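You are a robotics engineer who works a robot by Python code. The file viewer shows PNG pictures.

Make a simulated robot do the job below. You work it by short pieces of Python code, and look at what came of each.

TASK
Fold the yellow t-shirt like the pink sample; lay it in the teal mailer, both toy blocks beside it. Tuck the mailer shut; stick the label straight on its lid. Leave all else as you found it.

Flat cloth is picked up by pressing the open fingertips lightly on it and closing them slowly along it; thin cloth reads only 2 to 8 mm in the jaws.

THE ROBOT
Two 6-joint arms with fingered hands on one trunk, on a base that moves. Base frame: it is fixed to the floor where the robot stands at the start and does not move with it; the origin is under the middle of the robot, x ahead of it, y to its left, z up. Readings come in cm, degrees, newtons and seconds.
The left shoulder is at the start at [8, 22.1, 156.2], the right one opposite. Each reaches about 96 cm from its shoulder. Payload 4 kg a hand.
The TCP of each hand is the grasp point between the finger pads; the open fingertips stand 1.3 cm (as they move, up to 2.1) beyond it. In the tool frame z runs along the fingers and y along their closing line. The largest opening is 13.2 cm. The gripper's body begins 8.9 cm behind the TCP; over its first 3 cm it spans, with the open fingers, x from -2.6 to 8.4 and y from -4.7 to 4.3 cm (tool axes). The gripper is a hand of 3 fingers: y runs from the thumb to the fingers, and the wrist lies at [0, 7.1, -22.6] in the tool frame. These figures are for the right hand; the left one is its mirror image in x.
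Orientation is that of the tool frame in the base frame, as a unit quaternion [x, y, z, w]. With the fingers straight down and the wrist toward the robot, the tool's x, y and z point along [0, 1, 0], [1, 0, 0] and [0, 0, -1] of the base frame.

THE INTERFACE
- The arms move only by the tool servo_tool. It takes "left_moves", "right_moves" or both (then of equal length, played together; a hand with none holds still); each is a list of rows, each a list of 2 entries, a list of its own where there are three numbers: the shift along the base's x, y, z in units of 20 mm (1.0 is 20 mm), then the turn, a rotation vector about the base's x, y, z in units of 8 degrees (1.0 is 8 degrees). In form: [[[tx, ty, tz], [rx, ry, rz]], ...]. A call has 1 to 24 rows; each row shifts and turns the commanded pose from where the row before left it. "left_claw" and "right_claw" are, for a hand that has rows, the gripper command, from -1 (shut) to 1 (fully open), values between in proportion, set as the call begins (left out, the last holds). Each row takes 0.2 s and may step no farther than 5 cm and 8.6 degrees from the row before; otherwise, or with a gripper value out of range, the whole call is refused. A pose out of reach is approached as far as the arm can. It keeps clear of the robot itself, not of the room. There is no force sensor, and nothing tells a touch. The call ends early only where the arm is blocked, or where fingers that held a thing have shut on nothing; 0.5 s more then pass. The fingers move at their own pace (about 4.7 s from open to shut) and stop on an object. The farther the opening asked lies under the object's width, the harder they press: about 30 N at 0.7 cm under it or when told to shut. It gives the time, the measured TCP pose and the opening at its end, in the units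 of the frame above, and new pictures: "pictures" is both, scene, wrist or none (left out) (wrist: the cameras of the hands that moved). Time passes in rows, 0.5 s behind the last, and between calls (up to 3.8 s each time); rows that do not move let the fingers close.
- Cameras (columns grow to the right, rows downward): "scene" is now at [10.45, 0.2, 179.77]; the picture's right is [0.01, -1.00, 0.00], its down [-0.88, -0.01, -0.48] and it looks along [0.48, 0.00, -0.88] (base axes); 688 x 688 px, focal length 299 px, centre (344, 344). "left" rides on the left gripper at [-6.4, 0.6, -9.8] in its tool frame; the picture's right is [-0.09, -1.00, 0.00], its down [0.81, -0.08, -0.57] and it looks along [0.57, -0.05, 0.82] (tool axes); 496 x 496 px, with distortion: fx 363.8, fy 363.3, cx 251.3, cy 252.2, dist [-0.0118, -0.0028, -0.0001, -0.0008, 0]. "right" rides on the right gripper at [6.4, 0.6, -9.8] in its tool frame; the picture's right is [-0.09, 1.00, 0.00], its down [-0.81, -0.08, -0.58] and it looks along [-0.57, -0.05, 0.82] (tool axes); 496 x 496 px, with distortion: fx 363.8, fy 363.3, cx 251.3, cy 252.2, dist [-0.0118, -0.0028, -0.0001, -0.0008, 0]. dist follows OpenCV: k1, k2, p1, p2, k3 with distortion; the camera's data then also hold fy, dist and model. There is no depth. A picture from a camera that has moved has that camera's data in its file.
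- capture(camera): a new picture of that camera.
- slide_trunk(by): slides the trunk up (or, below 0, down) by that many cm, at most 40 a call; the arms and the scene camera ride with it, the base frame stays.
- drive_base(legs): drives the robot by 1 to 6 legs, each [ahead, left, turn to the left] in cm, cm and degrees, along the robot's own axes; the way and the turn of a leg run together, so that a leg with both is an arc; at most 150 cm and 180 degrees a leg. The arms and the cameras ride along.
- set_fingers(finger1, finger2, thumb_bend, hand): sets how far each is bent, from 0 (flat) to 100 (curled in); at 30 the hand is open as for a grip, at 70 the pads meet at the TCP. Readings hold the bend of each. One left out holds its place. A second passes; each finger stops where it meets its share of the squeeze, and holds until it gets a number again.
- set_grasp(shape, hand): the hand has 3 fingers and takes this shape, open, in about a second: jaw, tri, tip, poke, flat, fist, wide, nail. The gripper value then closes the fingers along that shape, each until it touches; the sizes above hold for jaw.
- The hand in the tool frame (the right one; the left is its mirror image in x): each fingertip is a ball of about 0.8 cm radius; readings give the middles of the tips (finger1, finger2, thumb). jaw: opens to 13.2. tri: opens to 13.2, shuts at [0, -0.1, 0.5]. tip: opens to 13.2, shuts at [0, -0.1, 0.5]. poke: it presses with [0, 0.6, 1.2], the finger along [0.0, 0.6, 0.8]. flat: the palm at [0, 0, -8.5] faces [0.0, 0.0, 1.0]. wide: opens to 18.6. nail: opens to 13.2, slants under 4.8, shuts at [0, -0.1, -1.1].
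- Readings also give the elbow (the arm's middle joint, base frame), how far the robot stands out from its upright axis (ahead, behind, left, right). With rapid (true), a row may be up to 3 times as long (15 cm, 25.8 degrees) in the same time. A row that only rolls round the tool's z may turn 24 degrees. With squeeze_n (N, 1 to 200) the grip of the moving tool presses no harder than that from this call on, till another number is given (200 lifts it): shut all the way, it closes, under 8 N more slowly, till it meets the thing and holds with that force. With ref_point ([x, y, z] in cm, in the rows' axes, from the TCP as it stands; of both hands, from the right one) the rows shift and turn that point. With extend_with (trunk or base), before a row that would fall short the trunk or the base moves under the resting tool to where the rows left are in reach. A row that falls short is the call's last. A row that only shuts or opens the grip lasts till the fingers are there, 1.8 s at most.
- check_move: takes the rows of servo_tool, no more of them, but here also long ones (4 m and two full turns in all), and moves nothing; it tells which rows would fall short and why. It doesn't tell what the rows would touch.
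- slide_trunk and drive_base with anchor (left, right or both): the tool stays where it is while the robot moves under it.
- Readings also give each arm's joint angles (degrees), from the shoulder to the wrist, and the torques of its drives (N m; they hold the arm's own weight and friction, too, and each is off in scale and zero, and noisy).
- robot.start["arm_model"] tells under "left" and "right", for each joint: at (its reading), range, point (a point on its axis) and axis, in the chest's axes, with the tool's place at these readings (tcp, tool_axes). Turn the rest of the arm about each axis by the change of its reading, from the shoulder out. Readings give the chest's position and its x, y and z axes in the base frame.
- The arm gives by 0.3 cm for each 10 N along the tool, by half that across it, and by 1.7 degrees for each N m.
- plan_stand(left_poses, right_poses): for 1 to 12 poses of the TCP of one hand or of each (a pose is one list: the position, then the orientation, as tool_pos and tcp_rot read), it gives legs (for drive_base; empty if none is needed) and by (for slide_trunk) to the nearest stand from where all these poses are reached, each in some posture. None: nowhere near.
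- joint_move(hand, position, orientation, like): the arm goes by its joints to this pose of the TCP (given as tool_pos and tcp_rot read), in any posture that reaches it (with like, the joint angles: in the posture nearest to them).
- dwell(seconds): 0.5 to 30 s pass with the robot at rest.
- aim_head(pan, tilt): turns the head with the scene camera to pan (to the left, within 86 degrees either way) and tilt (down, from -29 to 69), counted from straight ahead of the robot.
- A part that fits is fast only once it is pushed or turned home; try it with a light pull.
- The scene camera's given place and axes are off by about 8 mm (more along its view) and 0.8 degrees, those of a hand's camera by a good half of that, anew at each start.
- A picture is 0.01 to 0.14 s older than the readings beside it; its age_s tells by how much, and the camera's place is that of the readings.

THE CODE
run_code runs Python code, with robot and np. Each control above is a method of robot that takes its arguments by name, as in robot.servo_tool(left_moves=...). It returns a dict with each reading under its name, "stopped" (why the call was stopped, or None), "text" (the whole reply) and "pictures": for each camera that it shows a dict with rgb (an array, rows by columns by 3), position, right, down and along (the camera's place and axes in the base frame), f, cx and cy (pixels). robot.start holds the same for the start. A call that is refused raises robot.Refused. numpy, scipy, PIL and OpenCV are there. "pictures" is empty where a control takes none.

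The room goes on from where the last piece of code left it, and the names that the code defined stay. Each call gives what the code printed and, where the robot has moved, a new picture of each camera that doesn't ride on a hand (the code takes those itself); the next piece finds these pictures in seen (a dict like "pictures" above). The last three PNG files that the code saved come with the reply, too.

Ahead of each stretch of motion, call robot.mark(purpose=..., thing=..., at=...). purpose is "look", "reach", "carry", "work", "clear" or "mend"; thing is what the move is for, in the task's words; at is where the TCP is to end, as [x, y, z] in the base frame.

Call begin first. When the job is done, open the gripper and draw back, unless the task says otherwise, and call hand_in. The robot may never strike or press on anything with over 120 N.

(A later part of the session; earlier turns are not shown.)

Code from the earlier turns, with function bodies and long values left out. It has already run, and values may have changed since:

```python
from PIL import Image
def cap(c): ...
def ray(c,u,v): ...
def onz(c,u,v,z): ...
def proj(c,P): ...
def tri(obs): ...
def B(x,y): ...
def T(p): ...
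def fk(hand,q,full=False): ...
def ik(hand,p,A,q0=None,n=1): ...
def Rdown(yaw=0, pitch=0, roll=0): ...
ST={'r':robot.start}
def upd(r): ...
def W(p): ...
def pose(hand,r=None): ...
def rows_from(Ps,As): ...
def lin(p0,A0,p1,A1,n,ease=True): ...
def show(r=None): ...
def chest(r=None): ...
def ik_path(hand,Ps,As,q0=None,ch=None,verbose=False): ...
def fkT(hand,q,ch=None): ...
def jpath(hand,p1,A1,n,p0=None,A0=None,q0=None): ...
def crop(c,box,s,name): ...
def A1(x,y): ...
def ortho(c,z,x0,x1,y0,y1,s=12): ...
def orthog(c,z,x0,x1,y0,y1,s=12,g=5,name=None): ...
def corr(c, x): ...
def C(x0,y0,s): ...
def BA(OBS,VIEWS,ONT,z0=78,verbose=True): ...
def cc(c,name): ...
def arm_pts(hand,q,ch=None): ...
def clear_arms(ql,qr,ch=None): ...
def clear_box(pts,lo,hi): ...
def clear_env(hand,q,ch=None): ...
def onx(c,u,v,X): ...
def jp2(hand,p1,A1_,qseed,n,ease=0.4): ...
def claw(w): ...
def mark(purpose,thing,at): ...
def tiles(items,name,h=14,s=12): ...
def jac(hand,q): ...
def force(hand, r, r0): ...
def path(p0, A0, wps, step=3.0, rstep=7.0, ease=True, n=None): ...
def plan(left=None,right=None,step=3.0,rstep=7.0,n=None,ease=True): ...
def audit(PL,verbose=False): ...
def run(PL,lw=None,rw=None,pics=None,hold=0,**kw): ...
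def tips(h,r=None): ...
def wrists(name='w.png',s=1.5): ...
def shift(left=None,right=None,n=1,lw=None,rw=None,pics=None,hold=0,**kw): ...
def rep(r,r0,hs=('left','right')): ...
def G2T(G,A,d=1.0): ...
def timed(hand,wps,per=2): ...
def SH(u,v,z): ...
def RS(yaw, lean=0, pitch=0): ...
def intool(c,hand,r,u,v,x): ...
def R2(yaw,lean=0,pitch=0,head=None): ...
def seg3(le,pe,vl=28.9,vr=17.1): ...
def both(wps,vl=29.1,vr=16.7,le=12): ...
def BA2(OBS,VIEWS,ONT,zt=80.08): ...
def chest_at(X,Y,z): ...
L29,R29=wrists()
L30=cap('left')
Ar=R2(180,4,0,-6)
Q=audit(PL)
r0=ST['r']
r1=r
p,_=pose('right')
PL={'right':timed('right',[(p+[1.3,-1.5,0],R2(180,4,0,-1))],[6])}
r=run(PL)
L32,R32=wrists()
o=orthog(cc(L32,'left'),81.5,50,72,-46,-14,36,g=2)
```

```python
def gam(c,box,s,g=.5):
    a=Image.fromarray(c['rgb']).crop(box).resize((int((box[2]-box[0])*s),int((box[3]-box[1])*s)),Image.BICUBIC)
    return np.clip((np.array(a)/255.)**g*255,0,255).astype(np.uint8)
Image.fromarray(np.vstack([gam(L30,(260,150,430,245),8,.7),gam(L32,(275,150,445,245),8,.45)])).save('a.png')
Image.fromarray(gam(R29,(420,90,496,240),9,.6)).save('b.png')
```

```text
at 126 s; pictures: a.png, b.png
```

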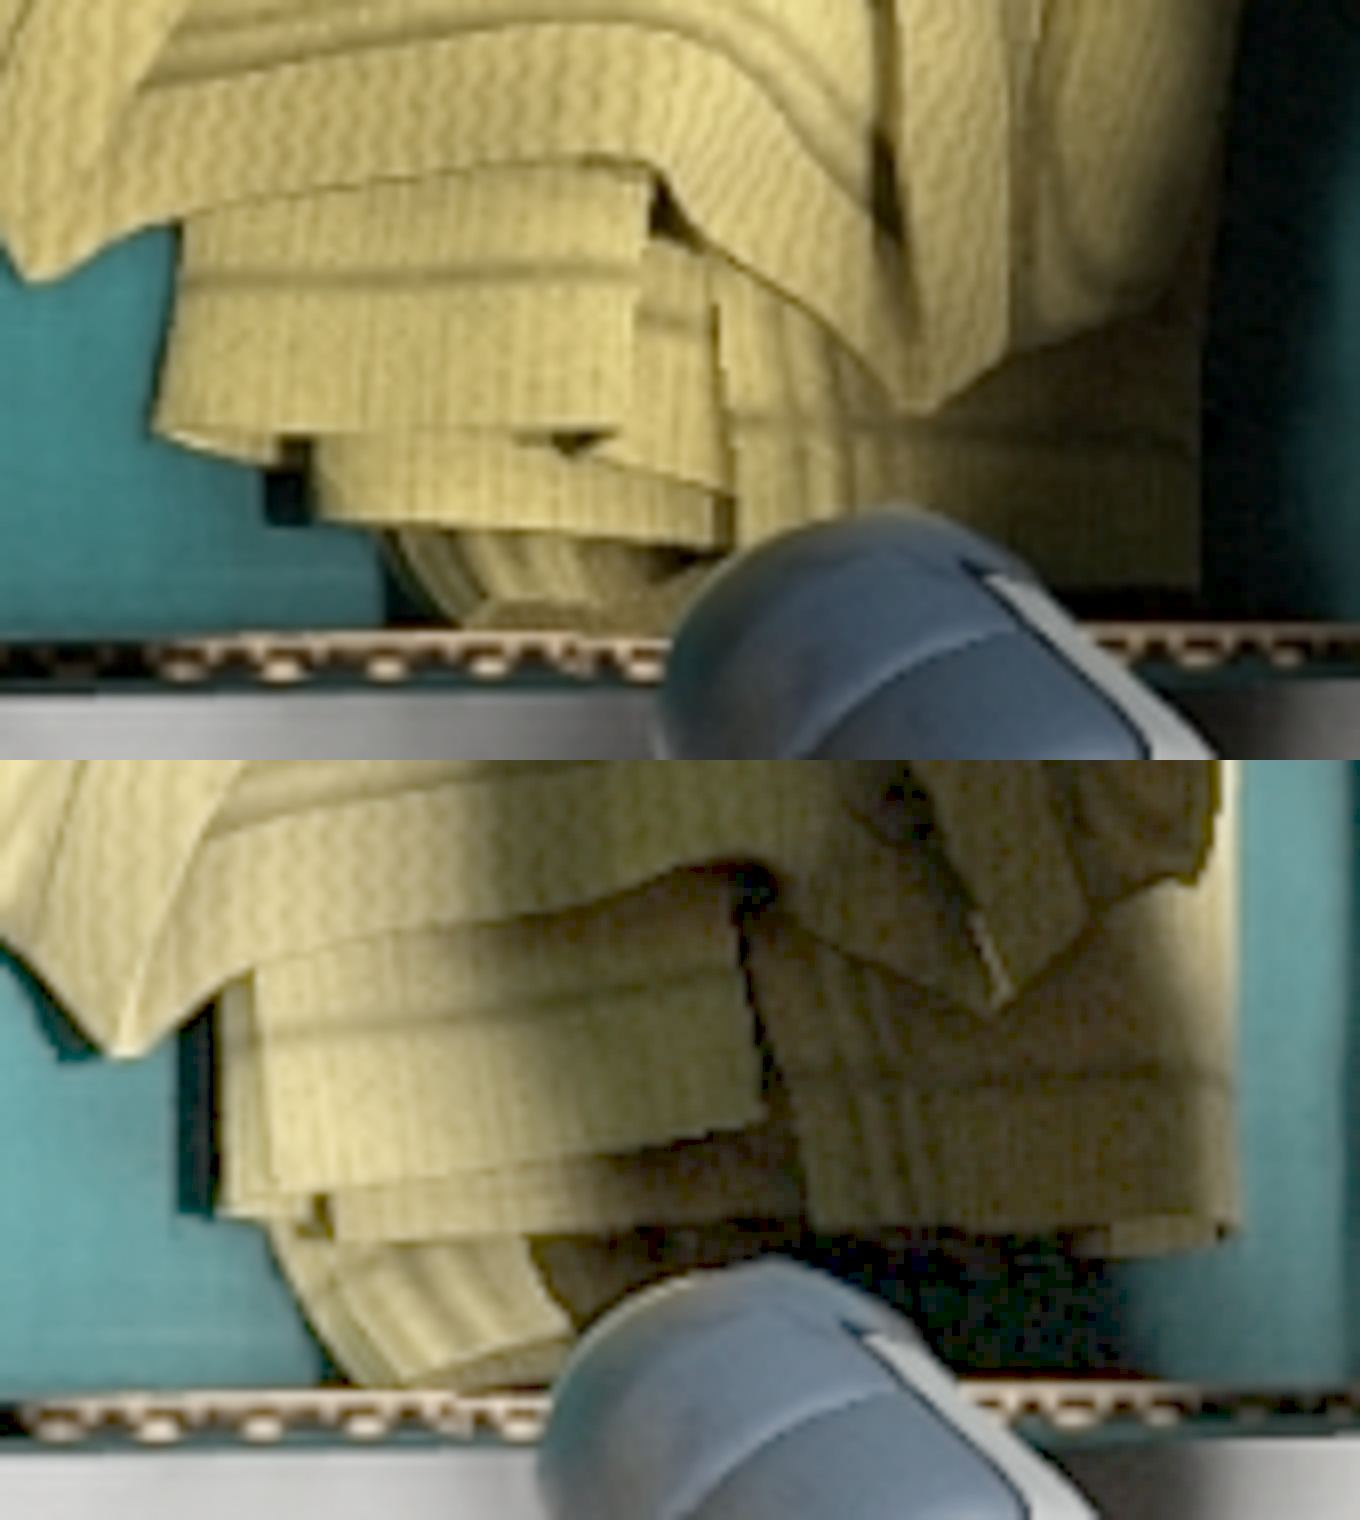

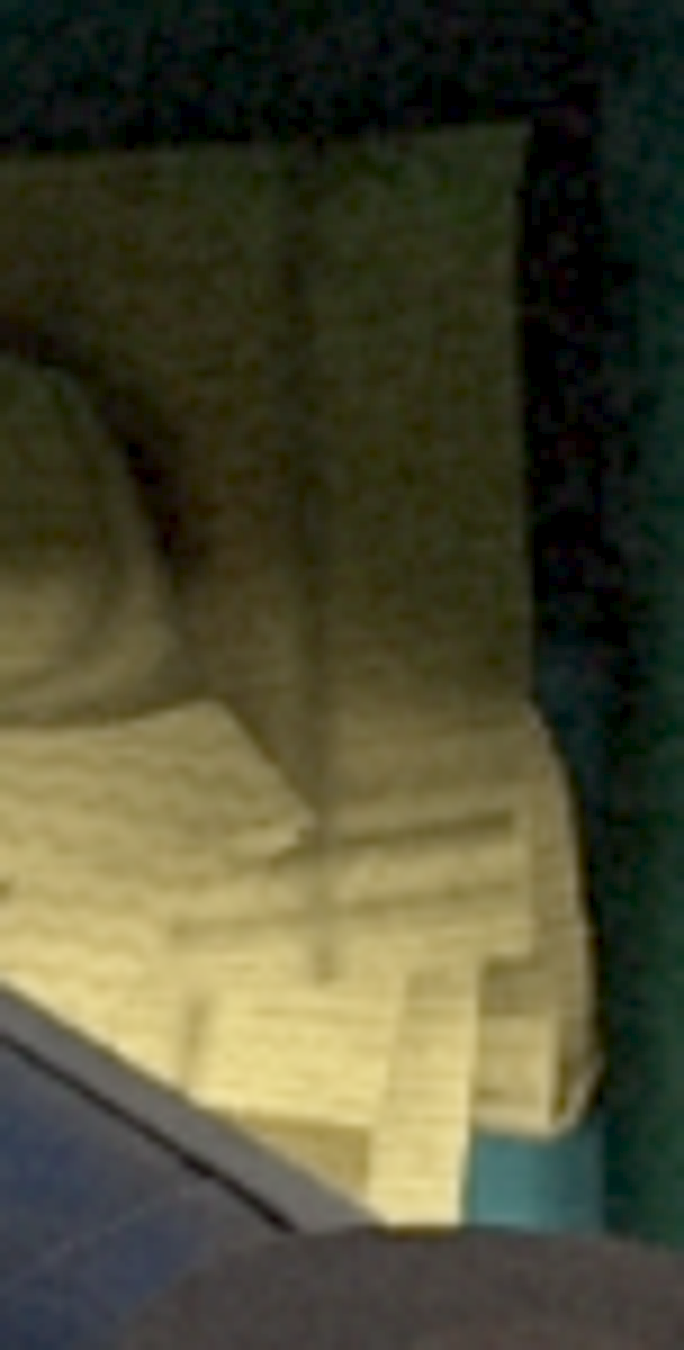

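```python
p,A=pose('right')
mark('mend','yellow t-shirt',[67.5,-35.5,82])
PL={'right':timed('right',[(p+[-4.2,0.8,-.1],A)],[6])}
r=run(PL)
Ag=R2(180,0,0,-1)
PL={'right':timed('right',[([58.4,-37,85.5],A),([62.5,-36,88],R2(180,2,3,-1)),([66.5,-35.3,87.5],R2(180,0,3,-1))],[3,3,4])}
audit(PL)
r=run(PL,rw=None)
r=shift(right=[0,0,-.5],n=4,rw=3.9)
show()
L33,R33=wrists()
o1=orthog(cc(R33,'right'),82,56,78,-46,-22,40,g=2);o2=orthog(cc(L33,'left'),82,50,72,-42,-18,40,g=2)
Image.fromarray(np.clip((np.hstack([o1,o2])/255.)**.6*255,0,255).astype(np.uint8)).save('b.png')
```

```text
right n 10 ikerr 0.0 qend [ -19.   24.    0.   81.  -15.  -64. -159.] maxdq 3.0 env {'lid': 3.0, 'wingL': 15.7, 'wingLlow': 16.2, 'wingR': 6.4, 'wallL': 16.6, 'wallR': 1.7, 'wallF': 0.6, 'wallB': 4.7, 'shelf': 31.8}
arms 7.2
t 132.0 base [  0.74 -29.72] 25.1 chest z 137.2
left [ 51.52 -22.45  96.  ] z [ 0.55 -0.18 -0.81] y [ 0.1   0.98 -0.14] w 6.92 q [-6.8, -5.9, 0.0, 126.2, 46.4, -83.1, 90.7]
right [ 66.47 -35.3   86.94] z [ 0.05  0.   -1.  ] y [-1.    0.02 -0.05] w 3.88 q [-18.7, 23.4, 0.0, 81.3, -14.6, -64.0, -158.9]
at 132 s; pictures: scene, w.png, b.png
```

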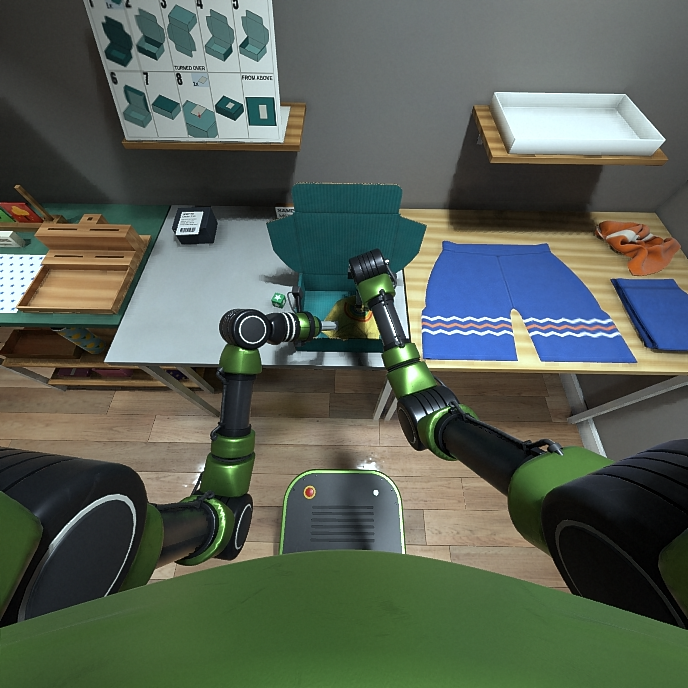

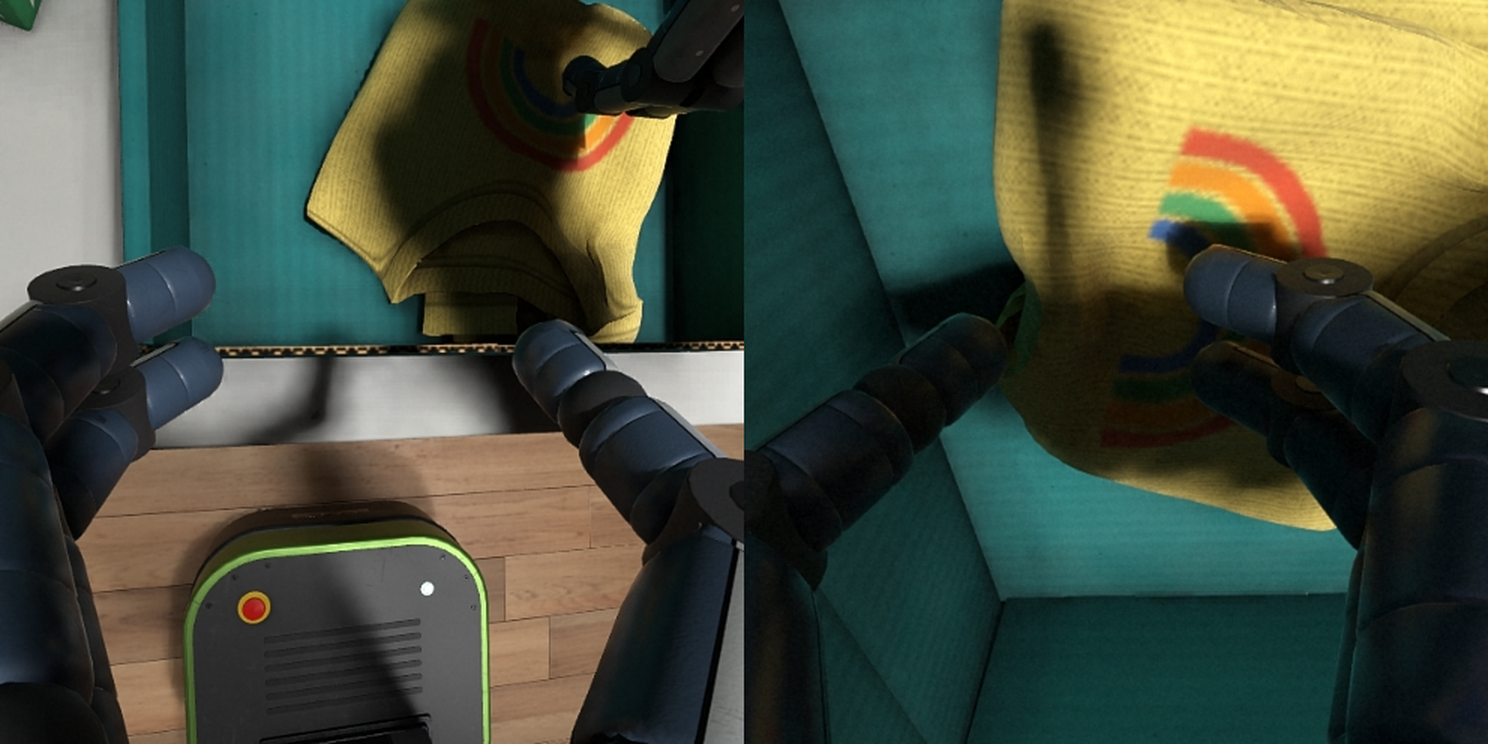

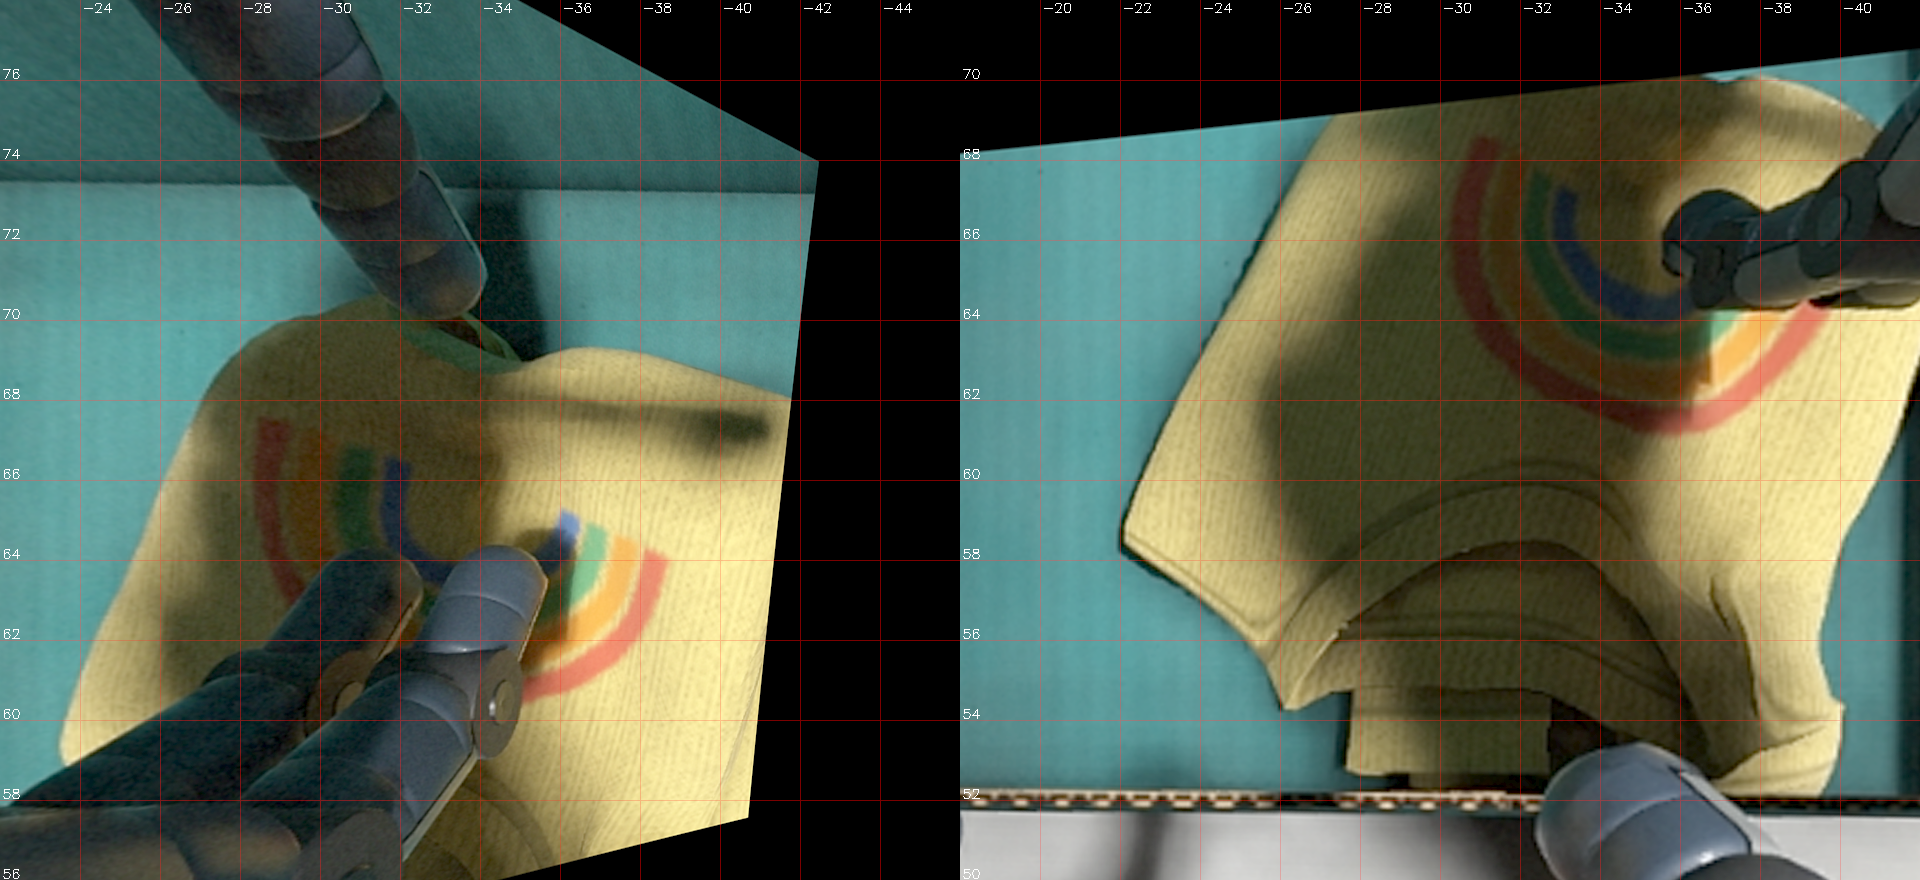

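```python
Ub=np.array([np.cos(np.radians(-10)),np.sin(np.radians(-10)),0])
p=np.array([67.6,-36.9,82.05])
r0=ST['r']
PL={'right':timed('right',[(p+[0,0,2.5],R2(180,0,1,-10)),(p,R2(180,0,0,-10))],[3,4])}
audit(PL)
r=run(PL);rep(r,r0,['right'])
pm=pose('right')[0]
PL={'right':timed('right',[(pm-Ub*0.8-[0,0,.1],R2(180,0,-5,-10)),(pm-Ub*1.5-[0,0,.12],R2(180,0,-8,-10))],[2,3])}
r=run(PL,rw=0,hold=4,squeeze_n=14);rep(r,r0,['right'])
L34,R34=wrists()
```

```text
right n 7 ikerr 0.0 qend [ -17.   27.    0.   68.  -20.  -60. -148.] maxdq 4.0 env {'lid': 1.7, 'wingL': 15.7, 'wingLlow': 16.1, 'wingR': 4.5, 'wallL': 16.5, 'wallR': 1.7, 'wallF': 9.3, 'wallB': 1.6, 'shelf': 32.0}
arms 8.4
right [ 67.65 -36.84  82.45] F [-0.49  0.67  5.22] bend [59.0, 58.0, 58.0] w 4.0 tipz [82.   81.97 82.08]
right [ 66.18 -36.56  82.3 ] F [-0.53 -0.63  4.87] bend [69.0, 69.0, 69.0] w 0.36 tipz [81.89 81.82 81.74]
at 138 s; pictures: scene, w.png
```

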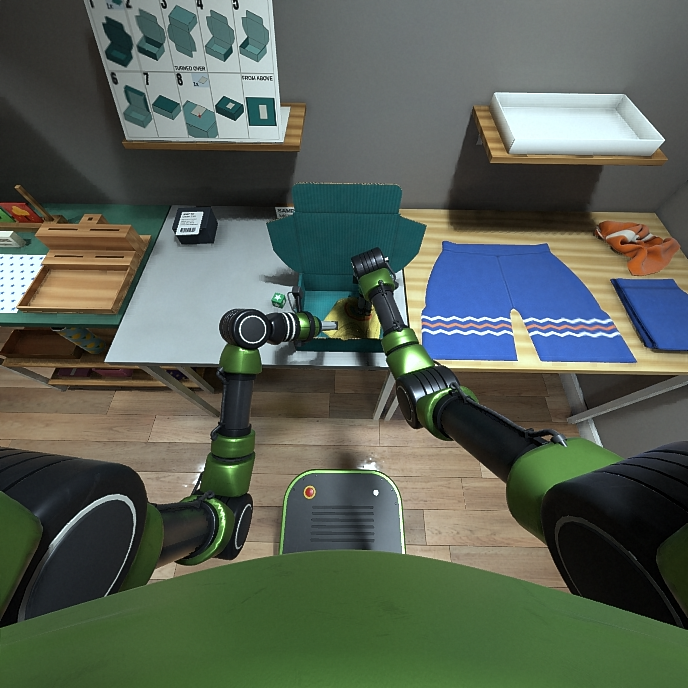

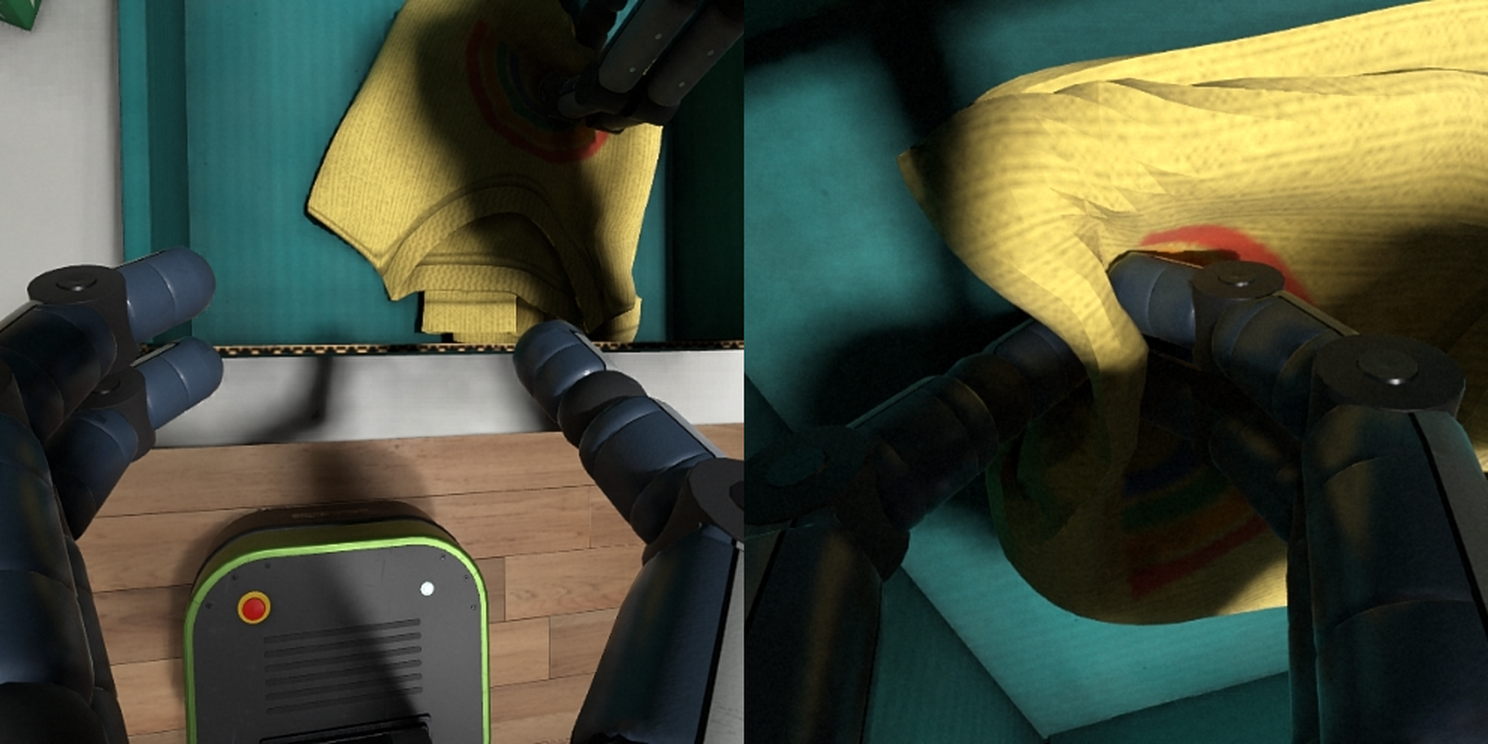

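```python
for cz in (137.2,149):
    ch=chest_at(0.74,-29.72,cz)
    qr,er=ik_path('right',[[57,-37,104]],[R2(180,8,5,-5)],ch=ch)
    print(cz,'right',qr.round(),er)
    for p,A in (([59,-22,104],R2(115,-25,10,0)),([60,-28,100],R2(125,-25,10,0)),([57,-27.5,104],R2(125,-15,10,0)),([46,-27.5,104],R2(125,-15,10,0))):
        ql,e=ik_path('left',[p],[A],ch=ch);print('  left',p,ql.round(),e,round(clear_arms(ql[0],qr[0],ch),1),min(clear_env('left',ql[0],ch).items(),key=lambda x:x[1]))
    qr,er=ik_path('right',[[70.3,-36.3,83.3]],[R2(180,5,25,-1)],ch=ch)
    ql,e=ik_path('left',[[71,-26.8,83.3]],[R2(125,-12,30,0)],ch=ch);print('  end',qr.round(),er,ql.round(),e,round(clear_arms(ql[0],qr[0],ch),1),min(clear_env('left',ql[0],ch).items(),key=lambda x:x[1]),min(clear_env('right',qr[0],ch).items(),key=lambda x:x[1]))
```

```text
137.2 right [[ -18.   19.    0.  119.  -10.  -93. -159.]] [0.]
  left [59, -22, 104] [[  2.  18.   0. 110.  59. -89. 134.]] [0.] 11.5 ('lid', 8.7)
  left [60, -28, 100] [[ -7.  16.   0. 106.  50. -76. 141.]] [0.] 6.2 ('lid', 8.0)
  left [57, -27.5, 104] [[-11.  17.   0. 116.  37. -86. 149.]] [0.] 5.6 ('lid', 11.2)
  left [46, -27.5, 104] [[-15.   3.   0. 135.  34. -89. 155.]] [0.] 7.1 ('wallF', 14.8)
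  end [[ -17.   16.    0.   78.  -24.  -32. -148.]] [0.] [[-10.  18.   0.  72.  56. -42.  98.]] [0.] 4.4 ('lid', 1.0) ('wallR', 1.2)
149 right [[ -18.    9.    0.  109.  -10.  -74. -156.]] [0.]
  left [59, -22, 104] [[  2.  12.   0.  98.  61. -80. 118.]] [0.] 11.5 ('lid', 8.7)
  left [60, -28, 100] [[ -7.  11.   0.  92.  55. -64. 125.]] [0.] 6.2 ('lid', 8.0)
  left [57, -27.5, 104] [[-11.   9.   0. 106.  39. -71. 137.]] [0.] 5.6 ('lid', 11.2)
  left [46, -27.5, 104] [[-15.  -7.   0. 124.  36. -71. 142.]] [0.] 7.1 ('wallF', 14.8)
  end [[ -17.   21.    0.   49.  -64.  -14. -106.]] [0.] [[-10.  27.   0.  39.  88. -34.  58.]] [0.] 4.4 ('lid', 1.0) ('wallR', 1.2)
at 138 s; pictures: none, as the robot has not moved
```

```python
PL={'right':timed('right',[([65.8,-36.5,86],R2(180,1,-6,-10)),([63.5,-36.5,93],R2(180,4,-2,-8)),([59.5,-36.7,100],R2(180,7,3,-6)),([57,-37,104],R2(180,8,5,-5))],[4,4,4,4]),
    'left':timed('left',[([53,-20.5,99],R2(97,-14,28,0)),([56,-19.5,102.5],R2(107,-20,20,0)),([58,-20,104.5],R2(113,-24,13,0)),([59,-21,104.5],R2(115,-25,10,0))],[4,4,4,4])}
audit(PL)
mark('mend','yellow t-shirt',[57,-37,104])
r=run(PL,lw=6);show()
L35,R35=wrists()
S35=cap('scene');crop(S35,(260,200,430,390),6,'b.png')
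```

```text
left n 16 ikerr 0.0 qend [  3.  19.   0. 110.  60. -91. 134.] maxdq 4.0 env {'lid': 9.0, 'wingL': 9.5, 'wingLlow': 16.4, 'wingR': 24.5, 'wallL': 7.8, 'wallR': 20.2, 'wallF': 5.9, 'wallB': 20.3, 'shelf': 29.5}
right n 16 ikerr 0.0 qend [ -18.   19.    0.  119.  -10.  -93. -159.] maxdq 5.0 env {'lid': 2.0, 'wingL': 16.2, 'wingLlow': 16.5, 'wingR': 4.5, 'wallL': 16.6, 'wallR': 2.0, 'wallF': 9.2, 'wallB': 2.4, 'shelf': 31.9}
arms 9.5
t 142.3 base [  0.74 -29.72] 25.1 chest z 137.2
left [ 59.01 -20.97 104.42] z [ 0.15 -0.42 -0.89] y [-0.35  0.82 -0.45] w 5.92 q [2.8, 18.5, 0.0, 110.8, 59.8, -90.9, 134.4]
right [ 56.94 -37.03 103.62] z [ 0.09  0.14 -0.99] y [-0.99  0.09 -0.08] w 0.24 q [-17.8, 18.1, 0.0, 119.5, -9.9, -93.1, -159.1]
at 144 s; pictures: scene, w.png, b.png
```

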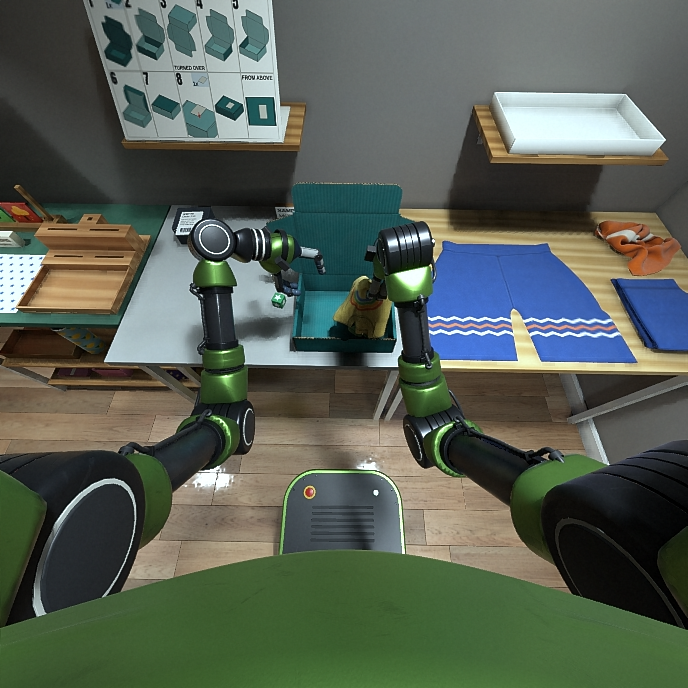

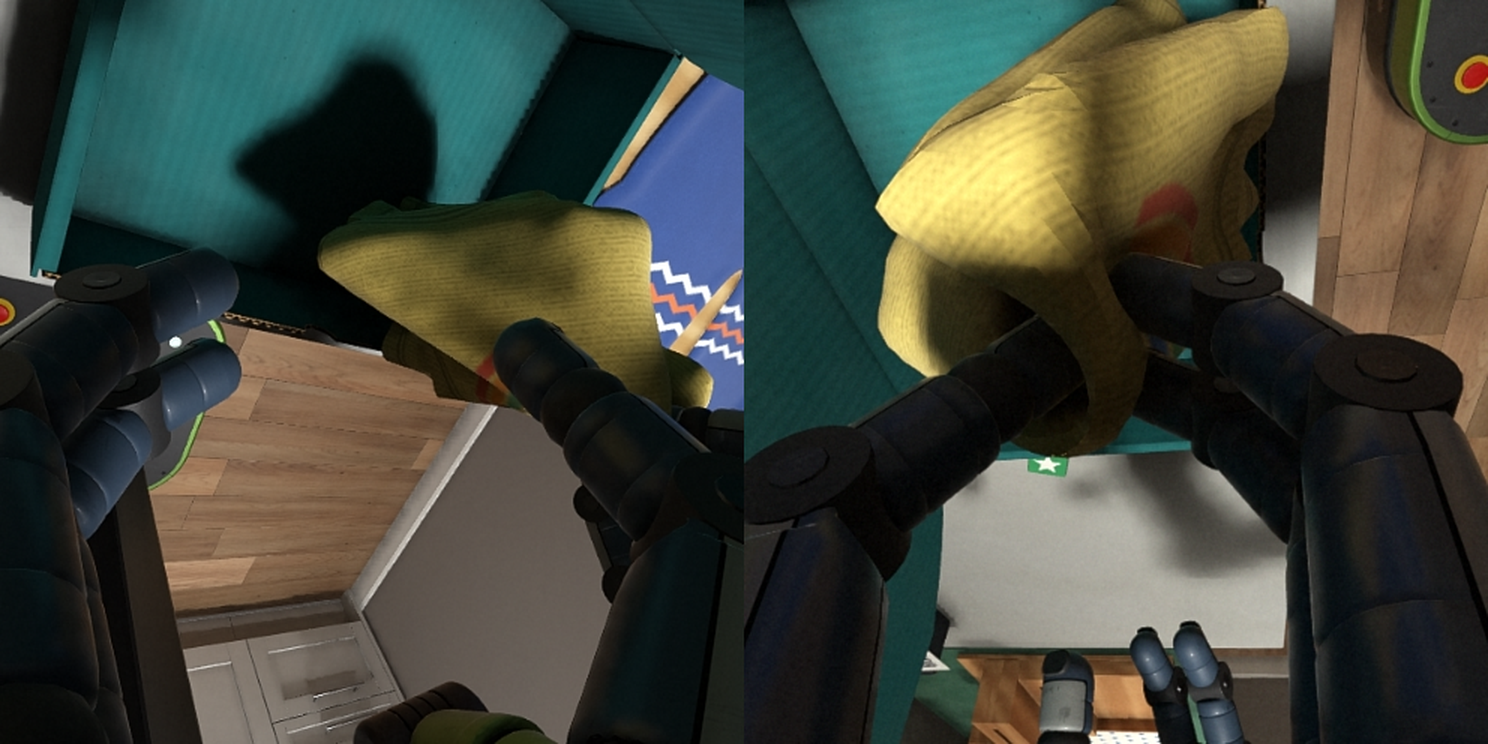

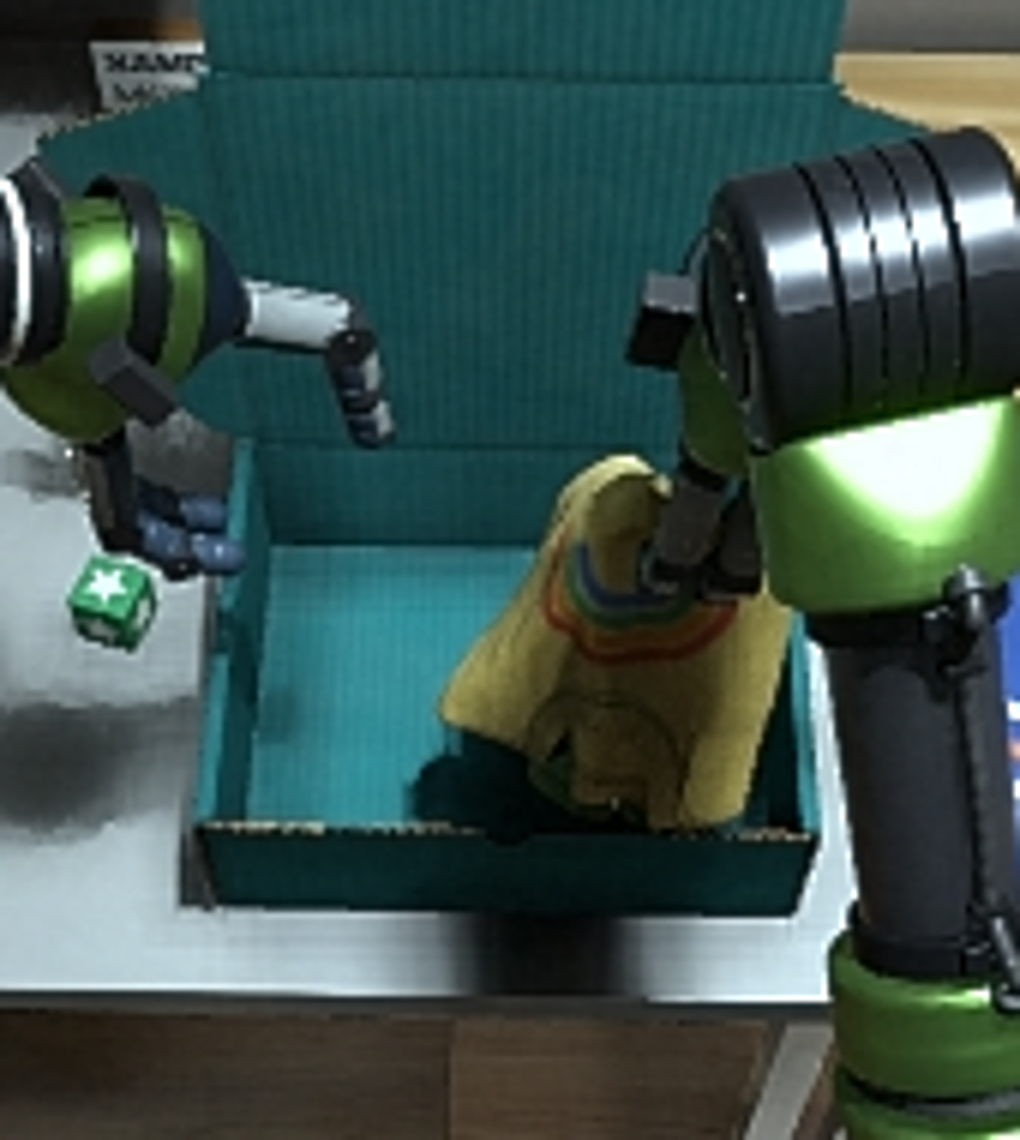

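```python
Image.fromarray(np.hstack([gam(L35,(200,90,496,330),3.3,.55),gam(R35,(50,80,320,320),3.3,.55)])).save('a.png')
cl=cc(L35,'left');cr=cc(R35,'right');cs_=cc(S35,'scene');cq=C(260,200,6)
for nm,ob in dict(corner=[(cl,643/1.5,215/1.5),(cr,(885-744)/1.5,275/1.5)],corner2=[(cl,643/1.5,215/1.5),(cs_,*cq(622,458))],shoulder=[(cl,320/1.5,250/1.5),(cs_,*cq(441,712))],rcorner=[(cl,712/1.5,385/1.5),(cr,(878-744)/1.5,205/1.5)]).items():
    P,e=tri(ob);print(nm,T(P),np.round(e,2))
print(tips('right'))
```

```text
corner [ 64.93 -36.38  97.62] [0.27 0.27]
corner2 [ 64.99 -35.1   98.58] [0.09 0.09]
shoulder [ 57.   -26.89  89.93] [0.07 0.07]
rcorner [ 60.26 -40.74 103.03] [0.02 0.02]
[[ 55.87 -38.08 102.82]
 [ 56.14 -35.67 103.11]
 [ 57.83 -37.07 103.21]]
at 144 s; pictures: a.png
```

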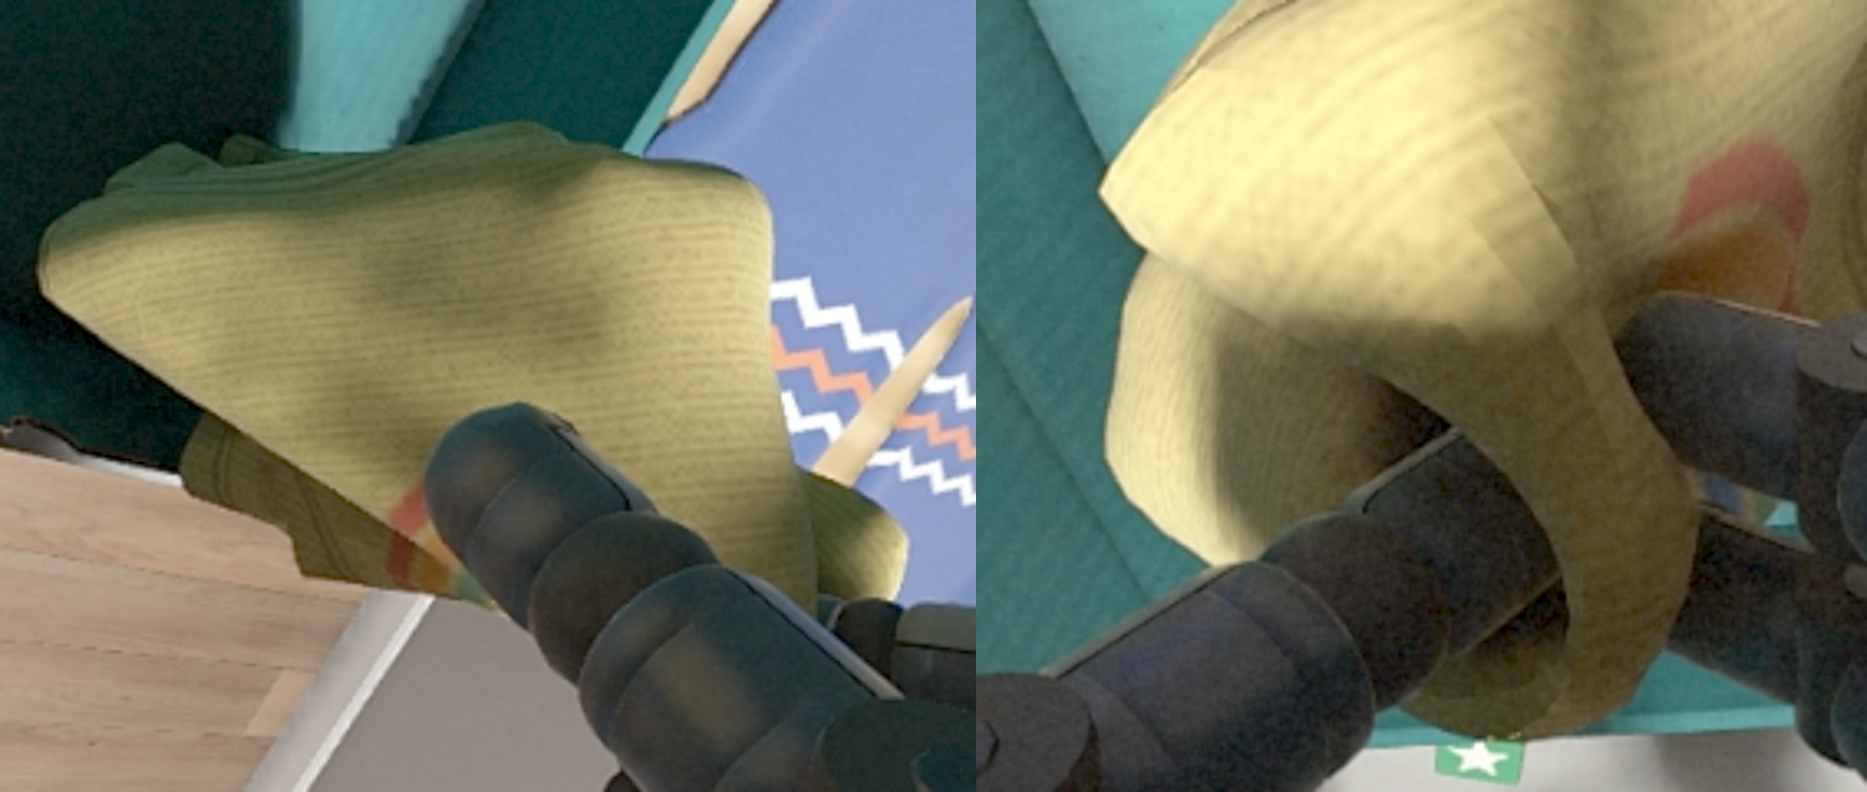

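```python
PL={'right':timed('right',[([55.3,-37,104.5],R2(180,8,25,-3))],[7]),
    'left':timed('left',[([60.5,-27,105],R2(95,-20,-8,0))],[7])}
audit(PL)
r=run(PL,lw=5);show()
L36,R36=wrists()
S36=cap('scene');crop(S36,(260,200,430,390),6,'b.png')
```

```text
left n 7 ikerr 0.0 qend [  -5.   33.    0.   90.   62. -103.  133.] maxdq 3.0 env {'lid': 3.4, 'wingL': 6.7, 'wingLlow': 16.3, 'wingR': 17.7, 'wallL': 14.9, 'wallR': 21.4, 'wallF': 15.7, 'wallB': 19.7, 'shelf': 24.8}
right n 7 ikerr 0.0 qend [ -22.    5.    0.  131.  -18.  -72. -158.] maxdq 3.0 env {'lid': 12.7, 'wingL': 23.7, 'wingLlow': 25.9, 'wingR': 13.6, 'wallL': 23.6, 'wallR': 14.7, 'wallF': 14.2, 'wallB': 21.1, 'shelf': 39.1}
arms 7.6
t 145.5 base [  0.74 -29.72] 25.1 chest z 137.2
left [ 60.48 -27.06 105.04] z [-0.13 -0.35 -0.93] y [-0.13  0.93 -0.33] w 4.92 q [-5.0, 32.7, 0.0, 91.5, 62.6, -103.0, 133.1]
right [ 55.29 -37.11 104.55] z [ 0.42  0.12 -0.9 ] y [-0.91  0.05 -0.42] w 0.2 q [-22.3, 4.2, 0.0, 131.5, -17.5, -72.2, -158.6]
at 146 s; pictures: scene, w.png, b.png
```

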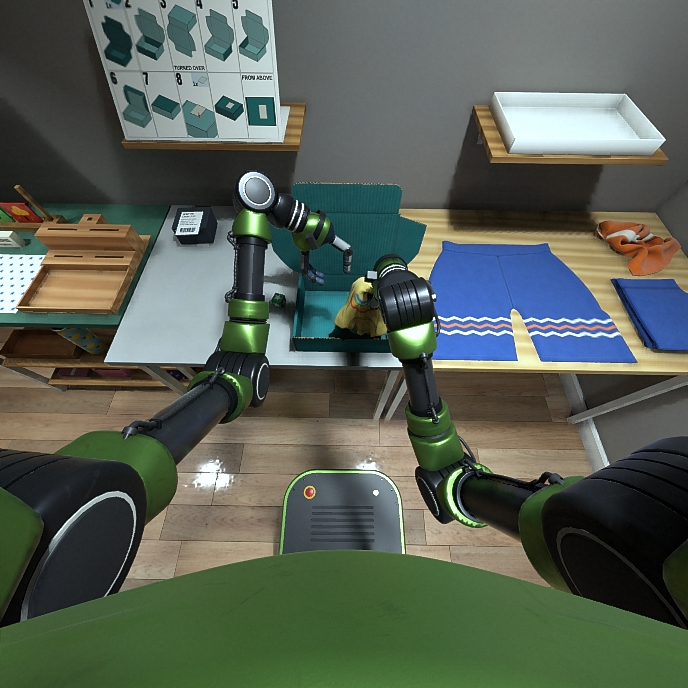

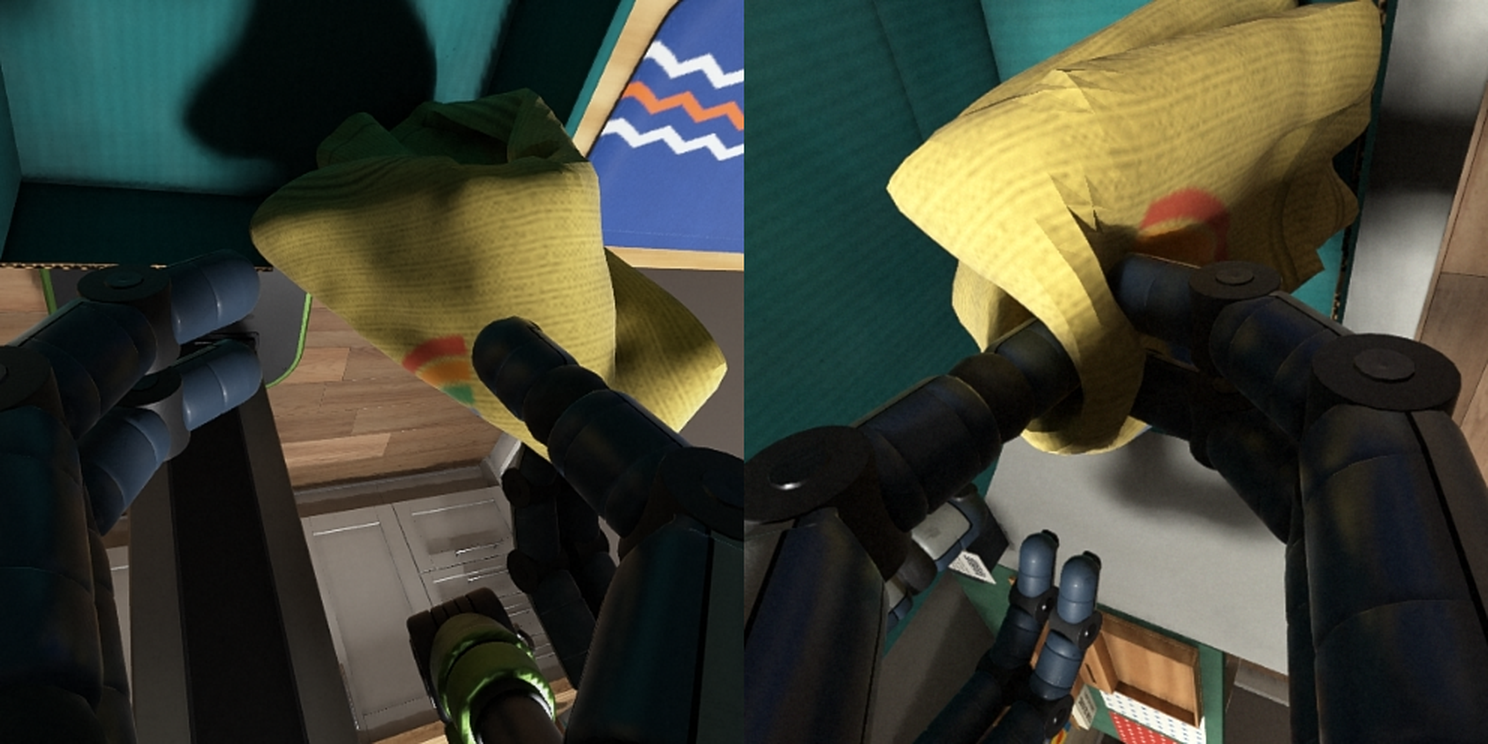

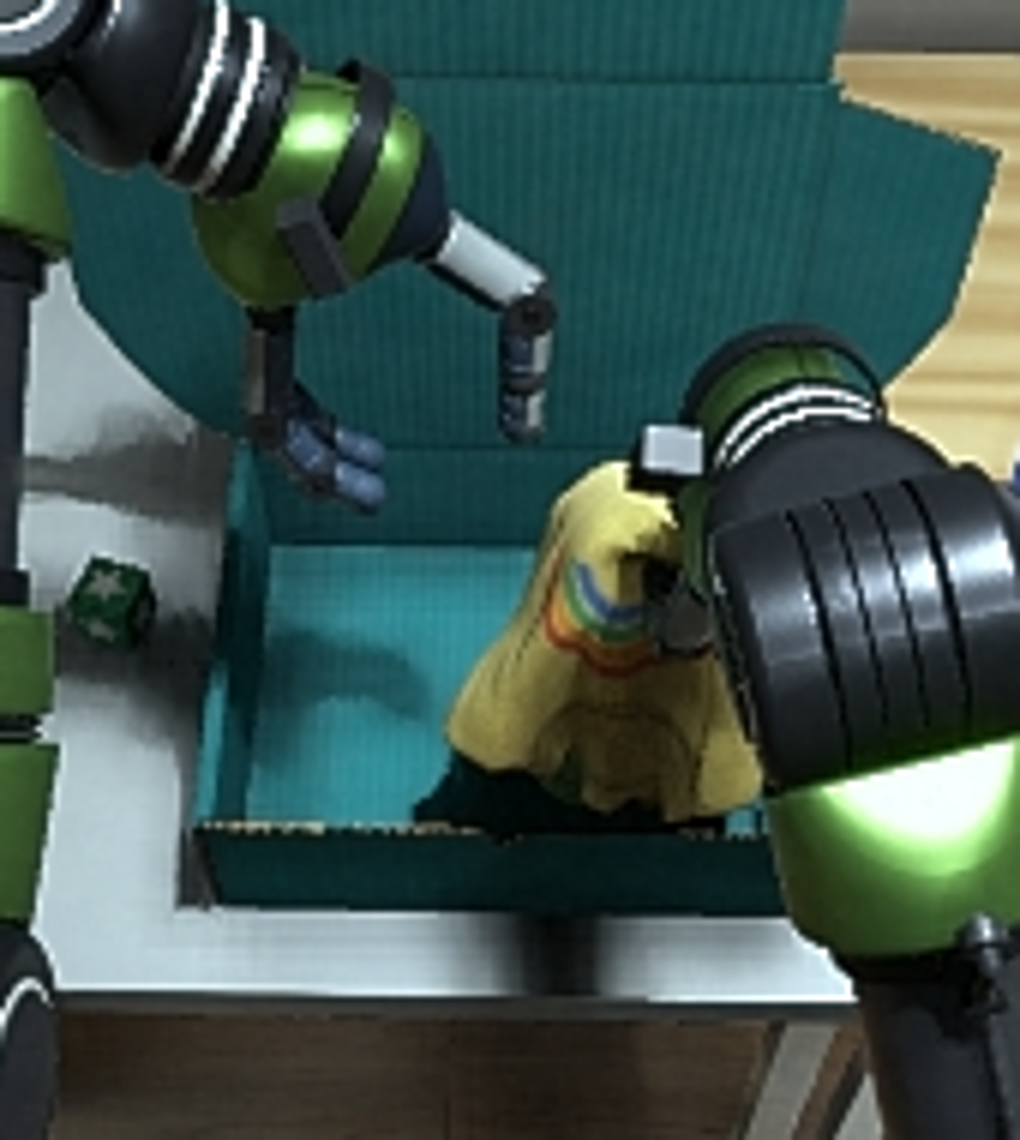

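```python
cl=cc(L36,'left');cr=cc(R36,'right');cs_=cc(S36,'scene')
for nm,ob in dict(corner=[(cl,594/1.5,166/1.5),(cr,(957-744)/1.5,270/1.5)],corner2=[(cl,594/1.5,166/1.5),(cs_,*cq(620,462))],
   r1=[(cl,603/1.5,230/1.5),(cr,(953-744)/1.5,315/1.5)],r2=[(cl,610/1.5,290/1.5),(cr,(975-744)/1.5,355/1.5)],r2s=[(cl,610/1.5,290/1.5),(cs_,*cq(620,475))],rcorner=[(cl,727/1.5,370/1.5),(cr,(888-744)/1.5,187/1.5)],
   red=[(cl,462/1.5,343/1.5),(cs_,*cq(563,550))],shoulder=[(cl,252/1.5,232/1.5),(cs_,*cq(446,735))]).items():
    P,e=tri(ob);print(nm,T(P),np.round(e,2))
p,A=pose('right')
for v in ([0,-.9,.4],[0,-1.9,-1.5],[0,-3.85,-3.8]): print('right thumb',p+A@np.array(v))
for z in (96,98,100,102,104): print(z,T(onz(cs_,*cq(620,462),z)),T(onz(cs_,*cq(560,495),z)),T(onz(cl,594/1.5,166/1.5,z)))
```

```text
corner [ 63.26 -35.56  99.85] [0.08 0.08]
corner2 [ 63.39 -35.01 100.25] [0.2 0.2]
r1 [ 62.1  -35.21 101.78] [0.08 0.08]
r2 [ 60.64 -35.09 103.08] [0.36 0.36]
r2s [ 60.66 -34.99 102.91] [0.48 0.48]
rcorner [ 58.75 -40.83 104.86] [0.02 0.02]
red [ 57.48 -32.29 101.44] [0.04 0.04]
shoulder [ 55.27 -27.17  90.71] [0.1 0.1]
right thumb [ 56.28 -37.1  104.57]
right thumb [ 56.38 -37.38 106.7 ]
right thumb [ 57.17 -37.75 109.58]
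96 [ 66.88 -35.2   96.  ] [ 64.92 -32.41  96.  ] [ 61.91 -39.42  96.  ]
98 [ 65.15 -35.04  98.  ] [ 63.25 -32.34  98.  ] [ 62.64 -37.46  98.  ]
100 [ 63.42 -34.89 100.  ] [ 61.58 -32.27 100.  ] [ 63.37 -35.5  100.  ]
102 [ 61.69 -34.73 102.  ] [ 59.91 -32.21 102.  ] [ 64.09 -33.53 102.  ]
104 [ 59.96 -34.58 104.  ] [ 58.24 -32.14 104.  ] [ 64.82 -31.57 104.  ]
at 146 s; pictures: none, as the robot has not moved
```

```python
Al=R2(85,-10,-10,0)
PL={'left':timed('left',[([61.8,-31.5,107],R2(89,-14,-9,0)),([62.0,-33.7,105],Al),([61.2,-34.2,100.8],Al)],[3,2,4])}
audit(PL)
c=robot.check_move(left_moves=rows_from(*PL['left']));print(c['text'])
if 'every row' in c['text']:
    r=run(PL,lw=5.4);show()
    L37,R37=wrists()
    S37=cap('scene');crop(S37,(260,200,430,390),6,'b.png')
```

```text
left n 9 ikerr 0.0 qend [ -15.   39.    0.   76.   53. -103.  123.] maxdq 3.0 env {'lid': 1.4, 'wingL': 7.0, 'wingLlow': 17.6, 'wingR': 9.2, 'wallL': 17.8, 'wallR': 13.5, 'wallF': 13.6, 'wallB': 16.1, 'shelf': 23.2}
arms 3.5
every row is in reach
left fingertips at the last pose, as now bent (base frame): [[69.8, -1.3, 99.5], [67.6, -2.0, 99.9], [71.2, -7.7, 101.0]]
t 148.5 base [  0.74 -29.72] 25.1 chest z 137.2
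left [ 61.24 -34.22 100.79] z [-0.17 -0.17 -0.97] y [ 0.05  0.98 -0.18] w 5.32 q [-15.3, 38.7, 0.0, 76.8, 53.0, -103.3, 123.9]
right [ 55.3  -37.11 104.56] z [ 0.42  0.12 -0.9 ] y [-0.91  0.05 -0.42] w 0.2 q [-22.3, 4.2, 0.0, 131.6, -17.5, -72.2, -158.6]
at 149 s; pictures: scene, w.png, b.png
```

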